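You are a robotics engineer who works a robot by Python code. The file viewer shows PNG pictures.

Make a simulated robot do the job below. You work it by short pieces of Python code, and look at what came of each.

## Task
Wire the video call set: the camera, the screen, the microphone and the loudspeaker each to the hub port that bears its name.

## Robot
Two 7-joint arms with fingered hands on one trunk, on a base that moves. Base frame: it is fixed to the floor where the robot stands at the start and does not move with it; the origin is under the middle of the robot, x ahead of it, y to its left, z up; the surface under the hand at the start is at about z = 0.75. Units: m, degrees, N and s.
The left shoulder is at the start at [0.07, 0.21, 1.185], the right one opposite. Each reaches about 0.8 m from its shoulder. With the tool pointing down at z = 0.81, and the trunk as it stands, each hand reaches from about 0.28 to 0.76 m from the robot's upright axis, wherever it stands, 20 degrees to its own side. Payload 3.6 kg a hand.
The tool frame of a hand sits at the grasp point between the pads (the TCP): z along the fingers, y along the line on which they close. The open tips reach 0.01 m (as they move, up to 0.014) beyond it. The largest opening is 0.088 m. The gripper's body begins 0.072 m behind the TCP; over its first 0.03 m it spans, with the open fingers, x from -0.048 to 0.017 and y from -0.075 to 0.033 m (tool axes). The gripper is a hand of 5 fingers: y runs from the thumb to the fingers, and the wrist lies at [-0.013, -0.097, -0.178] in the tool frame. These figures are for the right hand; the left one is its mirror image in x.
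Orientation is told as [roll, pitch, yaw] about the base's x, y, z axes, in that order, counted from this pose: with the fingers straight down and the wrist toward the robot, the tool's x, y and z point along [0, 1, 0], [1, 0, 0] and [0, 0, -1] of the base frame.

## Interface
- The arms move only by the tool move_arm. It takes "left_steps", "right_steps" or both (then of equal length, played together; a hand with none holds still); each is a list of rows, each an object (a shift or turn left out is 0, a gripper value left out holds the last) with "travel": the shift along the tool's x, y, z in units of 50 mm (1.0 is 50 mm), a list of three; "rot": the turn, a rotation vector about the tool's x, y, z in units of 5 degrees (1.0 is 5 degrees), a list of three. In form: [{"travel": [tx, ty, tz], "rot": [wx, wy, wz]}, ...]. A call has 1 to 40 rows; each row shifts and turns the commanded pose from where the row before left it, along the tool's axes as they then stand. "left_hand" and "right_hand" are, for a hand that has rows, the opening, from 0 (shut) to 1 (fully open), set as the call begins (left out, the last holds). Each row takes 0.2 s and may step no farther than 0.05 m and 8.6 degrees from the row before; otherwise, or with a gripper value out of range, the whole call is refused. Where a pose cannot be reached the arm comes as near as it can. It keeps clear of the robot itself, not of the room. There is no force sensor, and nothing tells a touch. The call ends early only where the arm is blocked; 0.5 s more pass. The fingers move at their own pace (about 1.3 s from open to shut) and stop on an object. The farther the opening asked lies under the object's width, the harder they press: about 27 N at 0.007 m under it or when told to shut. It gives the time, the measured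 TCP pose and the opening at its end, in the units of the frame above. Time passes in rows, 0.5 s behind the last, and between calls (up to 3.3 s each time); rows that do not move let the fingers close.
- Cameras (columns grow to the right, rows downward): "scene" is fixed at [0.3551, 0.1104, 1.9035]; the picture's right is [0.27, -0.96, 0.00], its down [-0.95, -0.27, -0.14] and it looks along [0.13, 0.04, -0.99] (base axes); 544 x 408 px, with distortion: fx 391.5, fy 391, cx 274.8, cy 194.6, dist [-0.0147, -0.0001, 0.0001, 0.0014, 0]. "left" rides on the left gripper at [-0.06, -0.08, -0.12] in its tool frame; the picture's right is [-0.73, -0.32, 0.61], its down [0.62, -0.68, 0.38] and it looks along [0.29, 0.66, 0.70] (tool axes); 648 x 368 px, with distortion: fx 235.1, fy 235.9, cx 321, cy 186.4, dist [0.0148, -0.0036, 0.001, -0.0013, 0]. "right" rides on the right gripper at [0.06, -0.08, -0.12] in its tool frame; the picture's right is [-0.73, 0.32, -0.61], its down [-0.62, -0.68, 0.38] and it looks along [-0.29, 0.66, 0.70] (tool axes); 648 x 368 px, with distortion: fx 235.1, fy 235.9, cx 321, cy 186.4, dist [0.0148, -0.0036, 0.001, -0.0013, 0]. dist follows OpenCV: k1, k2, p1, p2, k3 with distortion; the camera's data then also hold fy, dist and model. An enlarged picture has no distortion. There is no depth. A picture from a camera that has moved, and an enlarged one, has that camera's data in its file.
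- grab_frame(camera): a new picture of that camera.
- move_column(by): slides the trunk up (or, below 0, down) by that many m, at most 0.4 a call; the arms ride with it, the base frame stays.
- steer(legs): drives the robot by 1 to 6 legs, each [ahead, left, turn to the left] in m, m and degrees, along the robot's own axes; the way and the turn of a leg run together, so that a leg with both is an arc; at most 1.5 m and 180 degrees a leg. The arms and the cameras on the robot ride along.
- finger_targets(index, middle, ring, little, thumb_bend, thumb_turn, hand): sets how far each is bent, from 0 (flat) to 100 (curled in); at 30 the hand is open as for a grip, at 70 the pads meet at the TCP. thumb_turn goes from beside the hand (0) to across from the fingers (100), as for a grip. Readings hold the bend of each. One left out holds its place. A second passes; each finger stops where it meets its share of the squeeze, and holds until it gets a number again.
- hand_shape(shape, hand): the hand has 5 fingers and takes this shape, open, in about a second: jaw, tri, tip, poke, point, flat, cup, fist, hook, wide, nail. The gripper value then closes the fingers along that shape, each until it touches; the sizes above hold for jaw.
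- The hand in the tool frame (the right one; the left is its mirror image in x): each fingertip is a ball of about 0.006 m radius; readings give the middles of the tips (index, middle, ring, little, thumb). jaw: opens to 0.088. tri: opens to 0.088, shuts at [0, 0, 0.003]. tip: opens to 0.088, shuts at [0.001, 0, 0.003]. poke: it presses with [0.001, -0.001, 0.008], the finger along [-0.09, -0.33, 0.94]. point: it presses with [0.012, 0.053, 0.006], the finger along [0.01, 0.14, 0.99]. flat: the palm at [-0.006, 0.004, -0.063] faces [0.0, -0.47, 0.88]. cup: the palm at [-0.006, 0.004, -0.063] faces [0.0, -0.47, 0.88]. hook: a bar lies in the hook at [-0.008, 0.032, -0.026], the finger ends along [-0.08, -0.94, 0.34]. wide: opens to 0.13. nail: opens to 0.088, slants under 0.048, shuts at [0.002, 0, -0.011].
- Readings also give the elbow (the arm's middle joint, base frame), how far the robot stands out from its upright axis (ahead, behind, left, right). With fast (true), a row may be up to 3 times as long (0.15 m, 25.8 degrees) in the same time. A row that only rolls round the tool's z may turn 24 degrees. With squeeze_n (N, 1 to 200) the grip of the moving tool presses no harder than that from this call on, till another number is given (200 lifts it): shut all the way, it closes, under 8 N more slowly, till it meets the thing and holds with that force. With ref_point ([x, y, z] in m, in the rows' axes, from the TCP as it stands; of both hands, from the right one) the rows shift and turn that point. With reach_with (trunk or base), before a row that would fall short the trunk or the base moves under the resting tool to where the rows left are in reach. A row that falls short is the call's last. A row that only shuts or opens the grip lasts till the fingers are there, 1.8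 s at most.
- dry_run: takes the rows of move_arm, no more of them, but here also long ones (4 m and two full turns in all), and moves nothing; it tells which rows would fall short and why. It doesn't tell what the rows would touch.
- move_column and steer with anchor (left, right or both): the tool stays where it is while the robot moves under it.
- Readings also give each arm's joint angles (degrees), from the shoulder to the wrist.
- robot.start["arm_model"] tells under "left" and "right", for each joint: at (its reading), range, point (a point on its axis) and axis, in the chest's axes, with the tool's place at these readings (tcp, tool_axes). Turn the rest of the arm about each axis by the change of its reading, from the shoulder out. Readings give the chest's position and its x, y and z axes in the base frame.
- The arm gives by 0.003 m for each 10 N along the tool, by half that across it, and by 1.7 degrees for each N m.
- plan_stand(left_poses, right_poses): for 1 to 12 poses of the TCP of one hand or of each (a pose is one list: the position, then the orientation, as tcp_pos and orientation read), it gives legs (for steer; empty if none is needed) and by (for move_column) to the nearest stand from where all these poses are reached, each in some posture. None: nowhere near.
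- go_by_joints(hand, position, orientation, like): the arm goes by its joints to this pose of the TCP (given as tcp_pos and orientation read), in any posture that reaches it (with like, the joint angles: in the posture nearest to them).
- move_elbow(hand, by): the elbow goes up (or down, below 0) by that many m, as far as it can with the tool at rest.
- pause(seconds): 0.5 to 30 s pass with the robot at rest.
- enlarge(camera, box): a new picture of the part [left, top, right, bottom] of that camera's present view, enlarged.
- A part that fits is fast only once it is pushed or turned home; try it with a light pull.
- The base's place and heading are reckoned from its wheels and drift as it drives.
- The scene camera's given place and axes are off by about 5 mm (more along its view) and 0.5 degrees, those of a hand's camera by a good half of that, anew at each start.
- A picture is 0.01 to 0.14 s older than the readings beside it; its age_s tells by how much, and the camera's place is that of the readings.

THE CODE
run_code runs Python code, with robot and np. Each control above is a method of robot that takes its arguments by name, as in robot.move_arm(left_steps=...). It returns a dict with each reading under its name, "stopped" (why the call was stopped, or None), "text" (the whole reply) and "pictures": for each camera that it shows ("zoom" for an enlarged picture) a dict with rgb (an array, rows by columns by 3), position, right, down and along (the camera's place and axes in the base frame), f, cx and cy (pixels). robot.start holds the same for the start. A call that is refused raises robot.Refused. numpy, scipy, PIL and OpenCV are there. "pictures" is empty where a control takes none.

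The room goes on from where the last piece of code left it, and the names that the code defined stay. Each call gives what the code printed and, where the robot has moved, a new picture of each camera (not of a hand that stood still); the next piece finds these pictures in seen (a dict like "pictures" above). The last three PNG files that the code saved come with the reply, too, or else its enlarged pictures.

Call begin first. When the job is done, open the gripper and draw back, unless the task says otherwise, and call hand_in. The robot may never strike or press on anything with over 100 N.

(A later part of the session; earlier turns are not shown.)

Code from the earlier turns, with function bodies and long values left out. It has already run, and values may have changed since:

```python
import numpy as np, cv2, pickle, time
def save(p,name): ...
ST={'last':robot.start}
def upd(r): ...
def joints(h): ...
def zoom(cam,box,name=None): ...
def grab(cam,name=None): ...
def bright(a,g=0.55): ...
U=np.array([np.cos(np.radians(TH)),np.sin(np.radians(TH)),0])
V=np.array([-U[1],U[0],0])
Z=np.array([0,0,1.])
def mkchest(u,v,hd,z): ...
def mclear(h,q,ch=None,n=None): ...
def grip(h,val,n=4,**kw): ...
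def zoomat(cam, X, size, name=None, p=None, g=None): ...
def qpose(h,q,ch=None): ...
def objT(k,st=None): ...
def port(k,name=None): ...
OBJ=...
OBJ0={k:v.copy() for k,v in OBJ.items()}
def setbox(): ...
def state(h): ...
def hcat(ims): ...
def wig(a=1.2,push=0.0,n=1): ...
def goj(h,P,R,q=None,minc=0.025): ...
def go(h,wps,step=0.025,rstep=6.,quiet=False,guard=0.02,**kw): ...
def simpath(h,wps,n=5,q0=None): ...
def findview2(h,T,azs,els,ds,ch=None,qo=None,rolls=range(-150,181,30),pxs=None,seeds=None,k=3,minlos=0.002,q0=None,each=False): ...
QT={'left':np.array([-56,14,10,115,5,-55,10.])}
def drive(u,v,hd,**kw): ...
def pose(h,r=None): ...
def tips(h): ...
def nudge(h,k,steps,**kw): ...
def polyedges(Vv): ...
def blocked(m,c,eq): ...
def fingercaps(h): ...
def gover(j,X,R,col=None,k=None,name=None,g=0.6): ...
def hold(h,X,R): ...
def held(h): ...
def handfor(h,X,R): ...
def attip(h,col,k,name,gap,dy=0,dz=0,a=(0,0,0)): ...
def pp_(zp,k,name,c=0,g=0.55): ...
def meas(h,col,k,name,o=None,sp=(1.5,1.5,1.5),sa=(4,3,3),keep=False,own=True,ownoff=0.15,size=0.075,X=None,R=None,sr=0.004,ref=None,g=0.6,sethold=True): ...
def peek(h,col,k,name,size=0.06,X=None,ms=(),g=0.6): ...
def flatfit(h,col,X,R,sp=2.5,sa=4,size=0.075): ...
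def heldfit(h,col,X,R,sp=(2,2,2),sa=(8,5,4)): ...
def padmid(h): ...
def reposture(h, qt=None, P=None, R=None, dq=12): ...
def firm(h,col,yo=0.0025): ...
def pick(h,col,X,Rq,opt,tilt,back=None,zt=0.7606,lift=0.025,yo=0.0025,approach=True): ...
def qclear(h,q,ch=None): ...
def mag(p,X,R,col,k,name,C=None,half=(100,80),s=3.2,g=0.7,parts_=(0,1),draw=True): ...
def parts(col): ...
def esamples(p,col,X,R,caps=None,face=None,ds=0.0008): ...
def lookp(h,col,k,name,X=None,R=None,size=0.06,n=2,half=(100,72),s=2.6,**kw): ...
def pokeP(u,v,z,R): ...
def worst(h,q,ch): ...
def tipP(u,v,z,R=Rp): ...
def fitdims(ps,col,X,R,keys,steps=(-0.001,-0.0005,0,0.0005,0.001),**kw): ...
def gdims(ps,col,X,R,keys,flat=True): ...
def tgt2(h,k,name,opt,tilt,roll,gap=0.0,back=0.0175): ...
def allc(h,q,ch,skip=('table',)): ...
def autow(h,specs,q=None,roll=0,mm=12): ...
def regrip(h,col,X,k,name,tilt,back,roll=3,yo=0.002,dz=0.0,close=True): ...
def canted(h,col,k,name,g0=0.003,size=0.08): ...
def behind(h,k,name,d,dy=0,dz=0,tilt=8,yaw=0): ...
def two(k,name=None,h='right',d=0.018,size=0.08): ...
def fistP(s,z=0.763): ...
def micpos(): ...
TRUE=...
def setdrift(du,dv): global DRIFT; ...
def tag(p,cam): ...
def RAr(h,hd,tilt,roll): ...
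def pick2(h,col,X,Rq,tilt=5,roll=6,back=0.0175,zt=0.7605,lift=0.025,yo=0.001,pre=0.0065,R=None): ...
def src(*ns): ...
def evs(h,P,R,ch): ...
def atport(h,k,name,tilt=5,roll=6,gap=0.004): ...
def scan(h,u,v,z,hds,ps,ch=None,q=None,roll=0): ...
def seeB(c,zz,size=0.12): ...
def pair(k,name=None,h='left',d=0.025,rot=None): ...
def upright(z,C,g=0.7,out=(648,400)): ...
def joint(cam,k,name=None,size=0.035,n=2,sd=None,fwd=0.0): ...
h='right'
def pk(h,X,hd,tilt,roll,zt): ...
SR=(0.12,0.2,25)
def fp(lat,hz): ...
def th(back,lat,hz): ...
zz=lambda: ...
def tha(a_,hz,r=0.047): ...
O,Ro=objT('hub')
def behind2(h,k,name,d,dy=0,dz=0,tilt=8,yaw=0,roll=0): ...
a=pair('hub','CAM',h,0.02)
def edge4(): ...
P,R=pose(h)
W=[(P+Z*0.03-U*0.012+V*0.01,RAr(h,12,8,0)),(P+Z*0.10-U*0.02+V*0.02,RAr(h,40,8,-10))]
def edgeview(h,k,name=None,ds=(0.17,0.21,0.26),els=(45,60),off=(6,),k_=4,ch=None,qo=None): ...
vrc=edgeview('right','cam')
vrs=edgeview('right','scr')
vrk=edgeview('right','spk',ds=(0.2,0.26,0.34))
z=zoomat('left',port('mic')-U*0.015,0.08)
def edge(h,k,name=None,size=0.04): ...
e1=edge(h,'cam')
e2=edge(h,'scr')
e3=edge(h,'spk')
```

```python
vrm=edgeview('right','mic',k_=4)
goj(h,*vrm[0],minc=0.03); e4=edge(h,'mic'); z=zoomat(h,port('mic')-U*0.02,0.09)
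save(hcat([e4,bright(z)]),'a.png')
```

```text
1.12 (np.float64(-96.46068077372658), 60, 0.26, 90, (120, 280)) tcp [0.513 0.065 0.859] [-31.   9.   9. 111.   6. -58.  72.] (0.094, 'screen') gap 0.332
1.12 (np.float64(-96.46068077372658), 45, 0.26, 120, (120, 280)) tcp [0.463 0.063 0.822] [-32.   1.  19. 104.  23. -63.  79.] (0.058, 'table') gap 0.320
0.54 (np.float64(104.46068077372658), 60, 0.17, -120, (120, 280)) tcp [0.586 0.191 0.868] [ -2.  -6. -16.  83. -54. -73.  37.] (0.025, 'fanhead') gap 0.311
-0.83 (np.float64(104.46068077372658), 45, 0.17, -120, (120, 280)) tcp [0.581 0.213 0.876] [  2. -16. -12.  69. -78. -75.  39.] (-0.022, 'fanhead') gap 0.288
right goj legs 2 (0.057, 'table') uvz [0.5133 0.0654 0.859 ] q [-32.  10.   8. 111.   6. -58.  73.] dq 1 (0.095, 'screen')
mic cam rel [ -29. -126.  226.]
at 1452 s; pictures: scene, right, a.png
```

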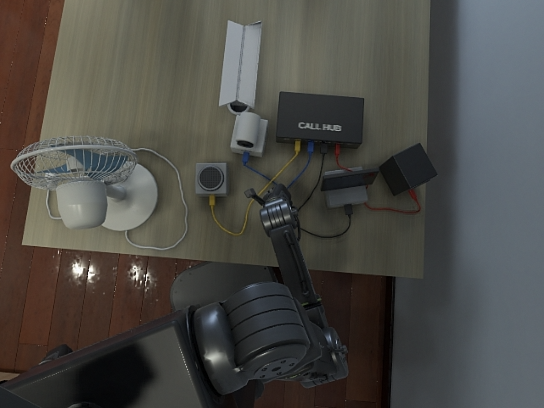

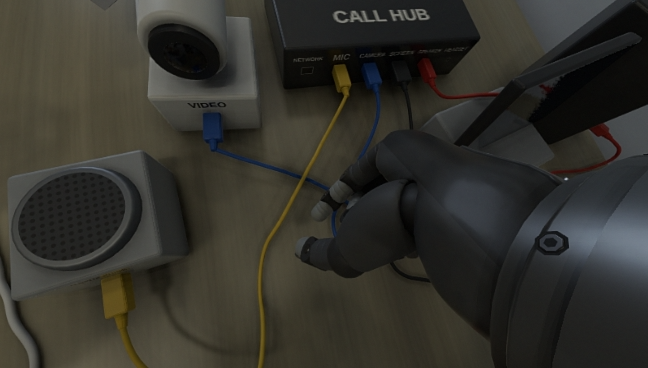

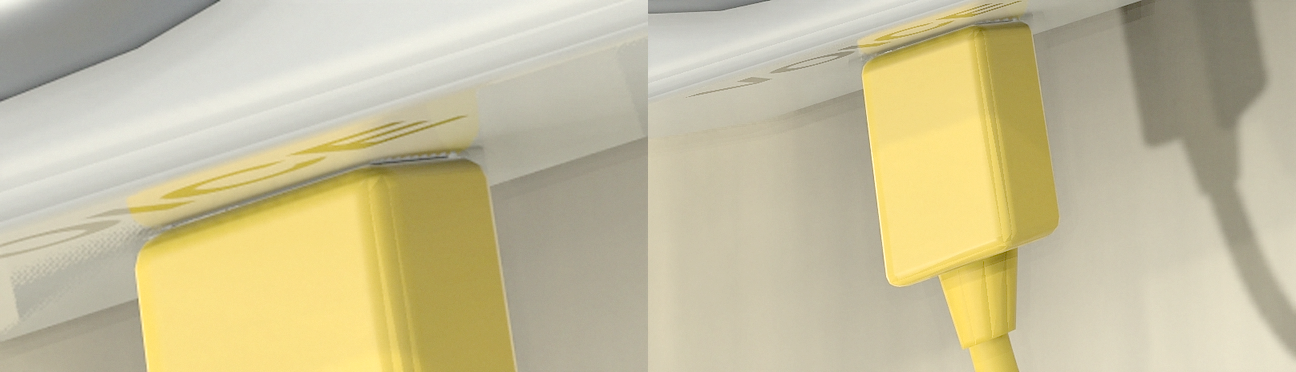

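```python
QTr=np.array([-45,12,8,125,5,-45,10.])
for st in[SR,(0.0,0.16,25),(0.0,0.16,0)]:
    ch=mkchest(*st,1.392); print(st,mclear('right',QTr,ch),mclear('left',joints('left'),ch))
print(qclear('right',QTr))
goj('right',*qpose('right',QTr),QTr,minc=0.04)
drive(-0.03,0.16,0)
for hh in('left','right'):
    upd(robot.hand_shape(shape='jaw',hand=hh)); state(hh)
print(ST['last']['stopped'])
g0=robot.start['pictures']['scene']; g1=grab('scene')
a=cv2.resize(bright(g0),None,fx=1.5,fy=1.5,interpolation=cv2.INTER_CUBIC); b=cv2.resize(bright(g1),None,fx=1.5,fy=1.5,interpolation=cv2.INTER_CUBIC)
save(hcat([a,b]),'a.png')
z=zoom('scene',[170,70,450,280]); save(cv2.resize(bright(z),None,fx=1.8,fy=1.8,interpolation=cv2.INTER_CUBIC),'b.png'); print(OBJ0,TRUE)
```

```text
(0.12, 0.2, 25) (0.122, 'screen') (0.258, 'fanmotor')
(0.0, 0.16, 25) (0.147, 'table') (0.37, 'table')
(0.0, 0.16, 0) (0.161, 'table') (0.23, 'table')
(0.12, 'screen')
right goj legs 1 (0.095, 'screen') uvz [0.4764 0.0429 0.9067] q [-45.  12.   8. 125.   5. -44.  10.] dq 0 (0.12, 'screen')
base [-0.032   0.1577  0.3841] [-0.062, 0.1485, 11.6]
left uvz [0.0365 0.495  0.835 ] ori [12.5 29.4 24.6] w 0.0798 q [-56.  14.  10. 115.   4. -55.  10.] clear (0.259, 'table') arm (0.272, 'fanmotor') chest z 1.39
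right uvz [ 0.2264 -0.1309  0.9087] ori [-3.1  0.1  5.5] w 0.0809 q [-45.  12.   8. 125.   5. -44.  10.] clear (0.173, 'table') arm (0.332, 'table') chest z 1.39
None
{'hub': array([ 0.6983, -0.068 , -0.1   ]), 'cam': array([ 0.6535,  0.139 , -5.7   ]), 'scr': array([ 0.5517, -0.1704, 23.9   ]), 'mic': array([0.517, 0.194, 8.8  ]), 'spk': array([ 0.5842, -0.3456, 31.4   ])} {'hub': array([ 0.698, -0.068, -0.15 ]), 'cam': array([ 0.654,  0.139, -5.7  ]), 'mic': array([0.514, 0.226, 5.2  ]), 'scr': array([ 0.5225, -0.168 , 12.4   ]), 'spk': array([ 0.5848, -0.3457, 31.4   ])}
at 1460 s; pictures: scene, right, left, a.png, b.png
```

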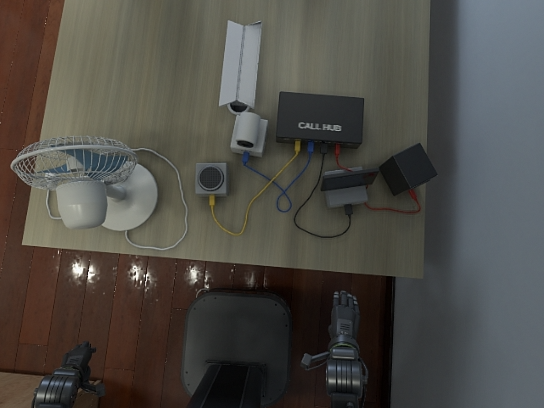

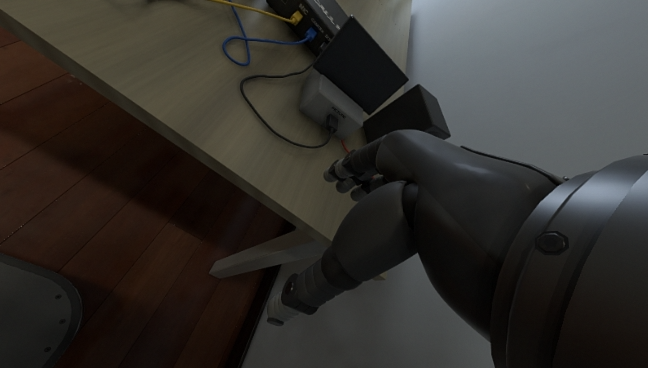

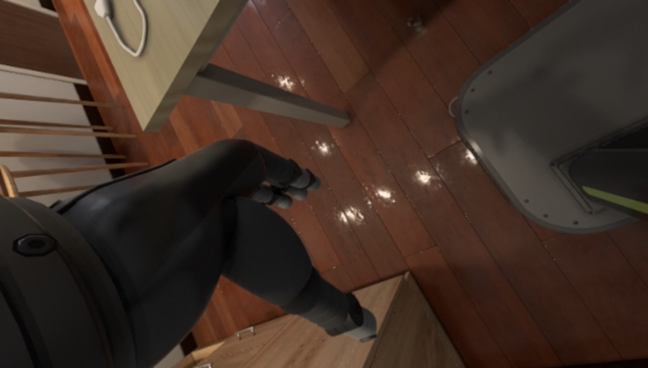

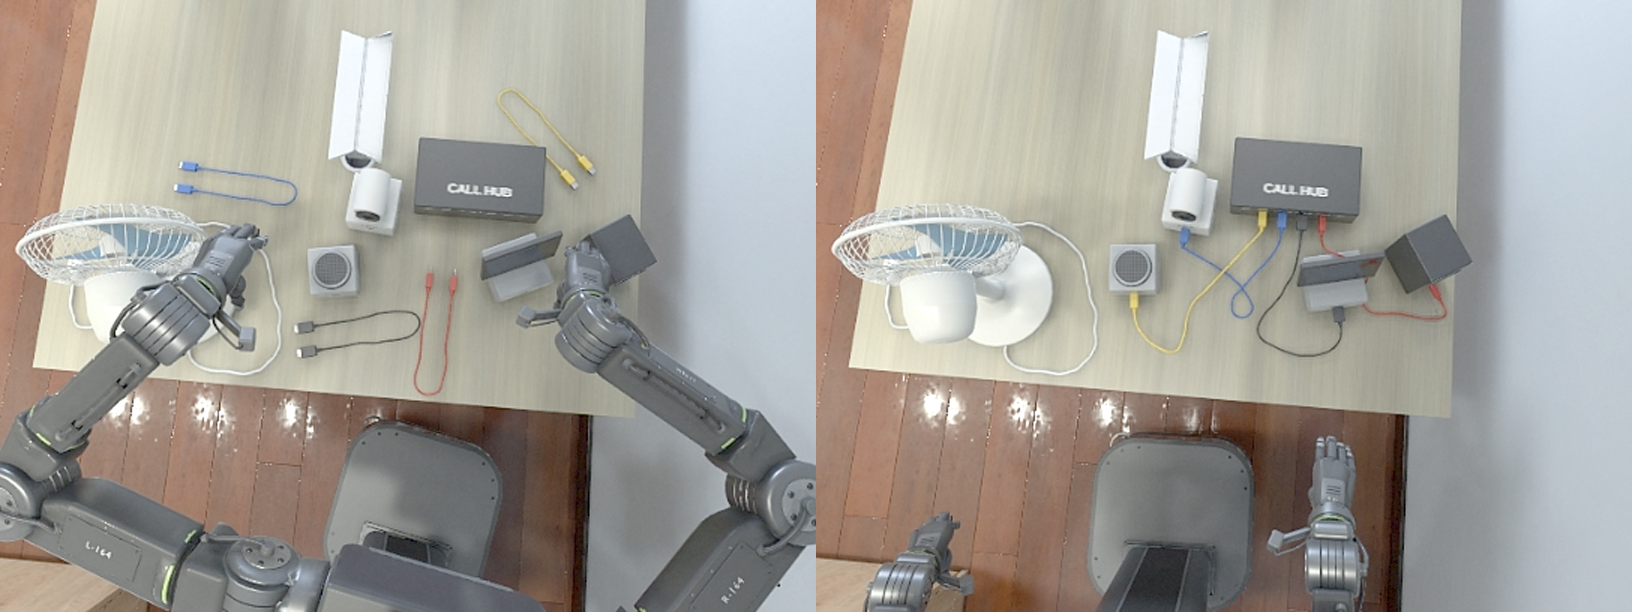

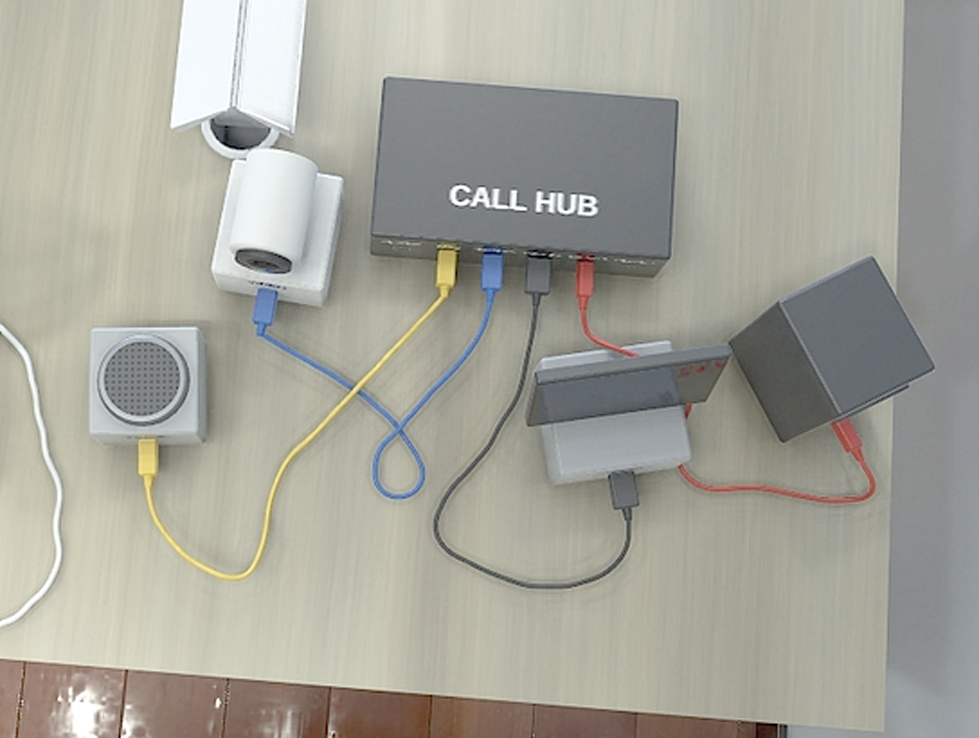

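```python
z1=zoom('scene',[170,70,450,280]); upd(robot.pause(seconds=10)); z2=zoom('scene',[170,70,450,280])
d=np.abs(cv2.GaussianBlur(z1['rgb'].astype(np.float32),(0,0),1.5)-cv2.GaussianBlur(z2['rgb'].astype(np.float32),(0,0),1.5)).mean(2); print('max change',d.max().round(1))
g0=robot.start['pictures']['scene']; g1=grab('scene')
A0=cv2.cvtColor(np.asarray(g0['rgb']).astype(np.uint8),cv2.COLOR_RGB2GRAY); A1=cv2.cvtColor(np.asarray(g1['rgb']).astype(np.uint8),cv2.COLOR_RGB2GRAY)
for nm,(x,y,w,hh),zz in[('mic',(222,180,18,18),0.82),('cam',(248,135,20,24),0.85),('hub',(320,120,44,30),0.82),('scr',(347,178,26,20),0.85),('spk',(422,160,14,16),0.92),('card',(243,65,20,40),0.82),('fan',(50,160,30,18),1.07)]:
    t=A0[y-hh:y+hh,x-w:x+w]; s=A1[y-hh-18:y+hh+18,x-w-18:x+w+18]; r=cv2.matchTemplate(s,t,cv2.TM_CCOEFF_NORMED); j,i=np.unravel_index(r.argmax(),r.shape)
    print(nm,'moved about %.0f mm'%(np.hypot(i-18,j-18)*(1.9035-zz)/391*1000),'match %.2f'%r.max())
```

```text
max change 1.1
mic moved about 28 mm match 0.87
cam moved about 0 mm match 0.99
hub moved about 0 mm match 0.96
scr moved about 36 mm match 0.72
spk moved about 0 mm match 0.99
card moved about 0 mm match 1.00
fan moved about 0 mm match 0.99
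at 1473 s; pictures: scene, 2534_zoom.png, 2536_zoom.png
```

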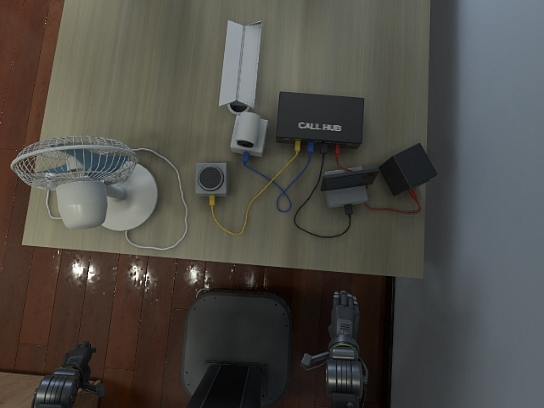

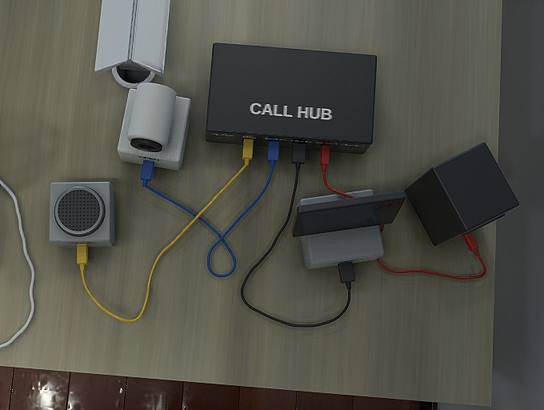

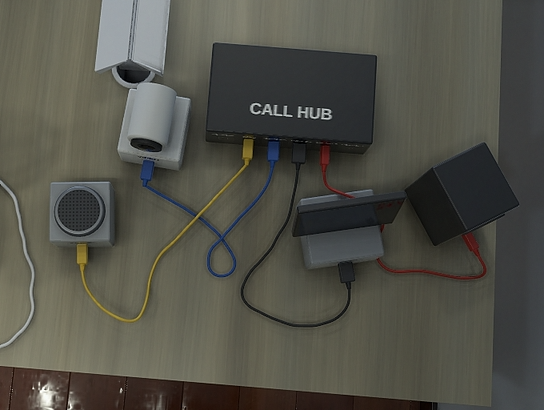

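Request:
hand_in()

```text
Handed in.
```

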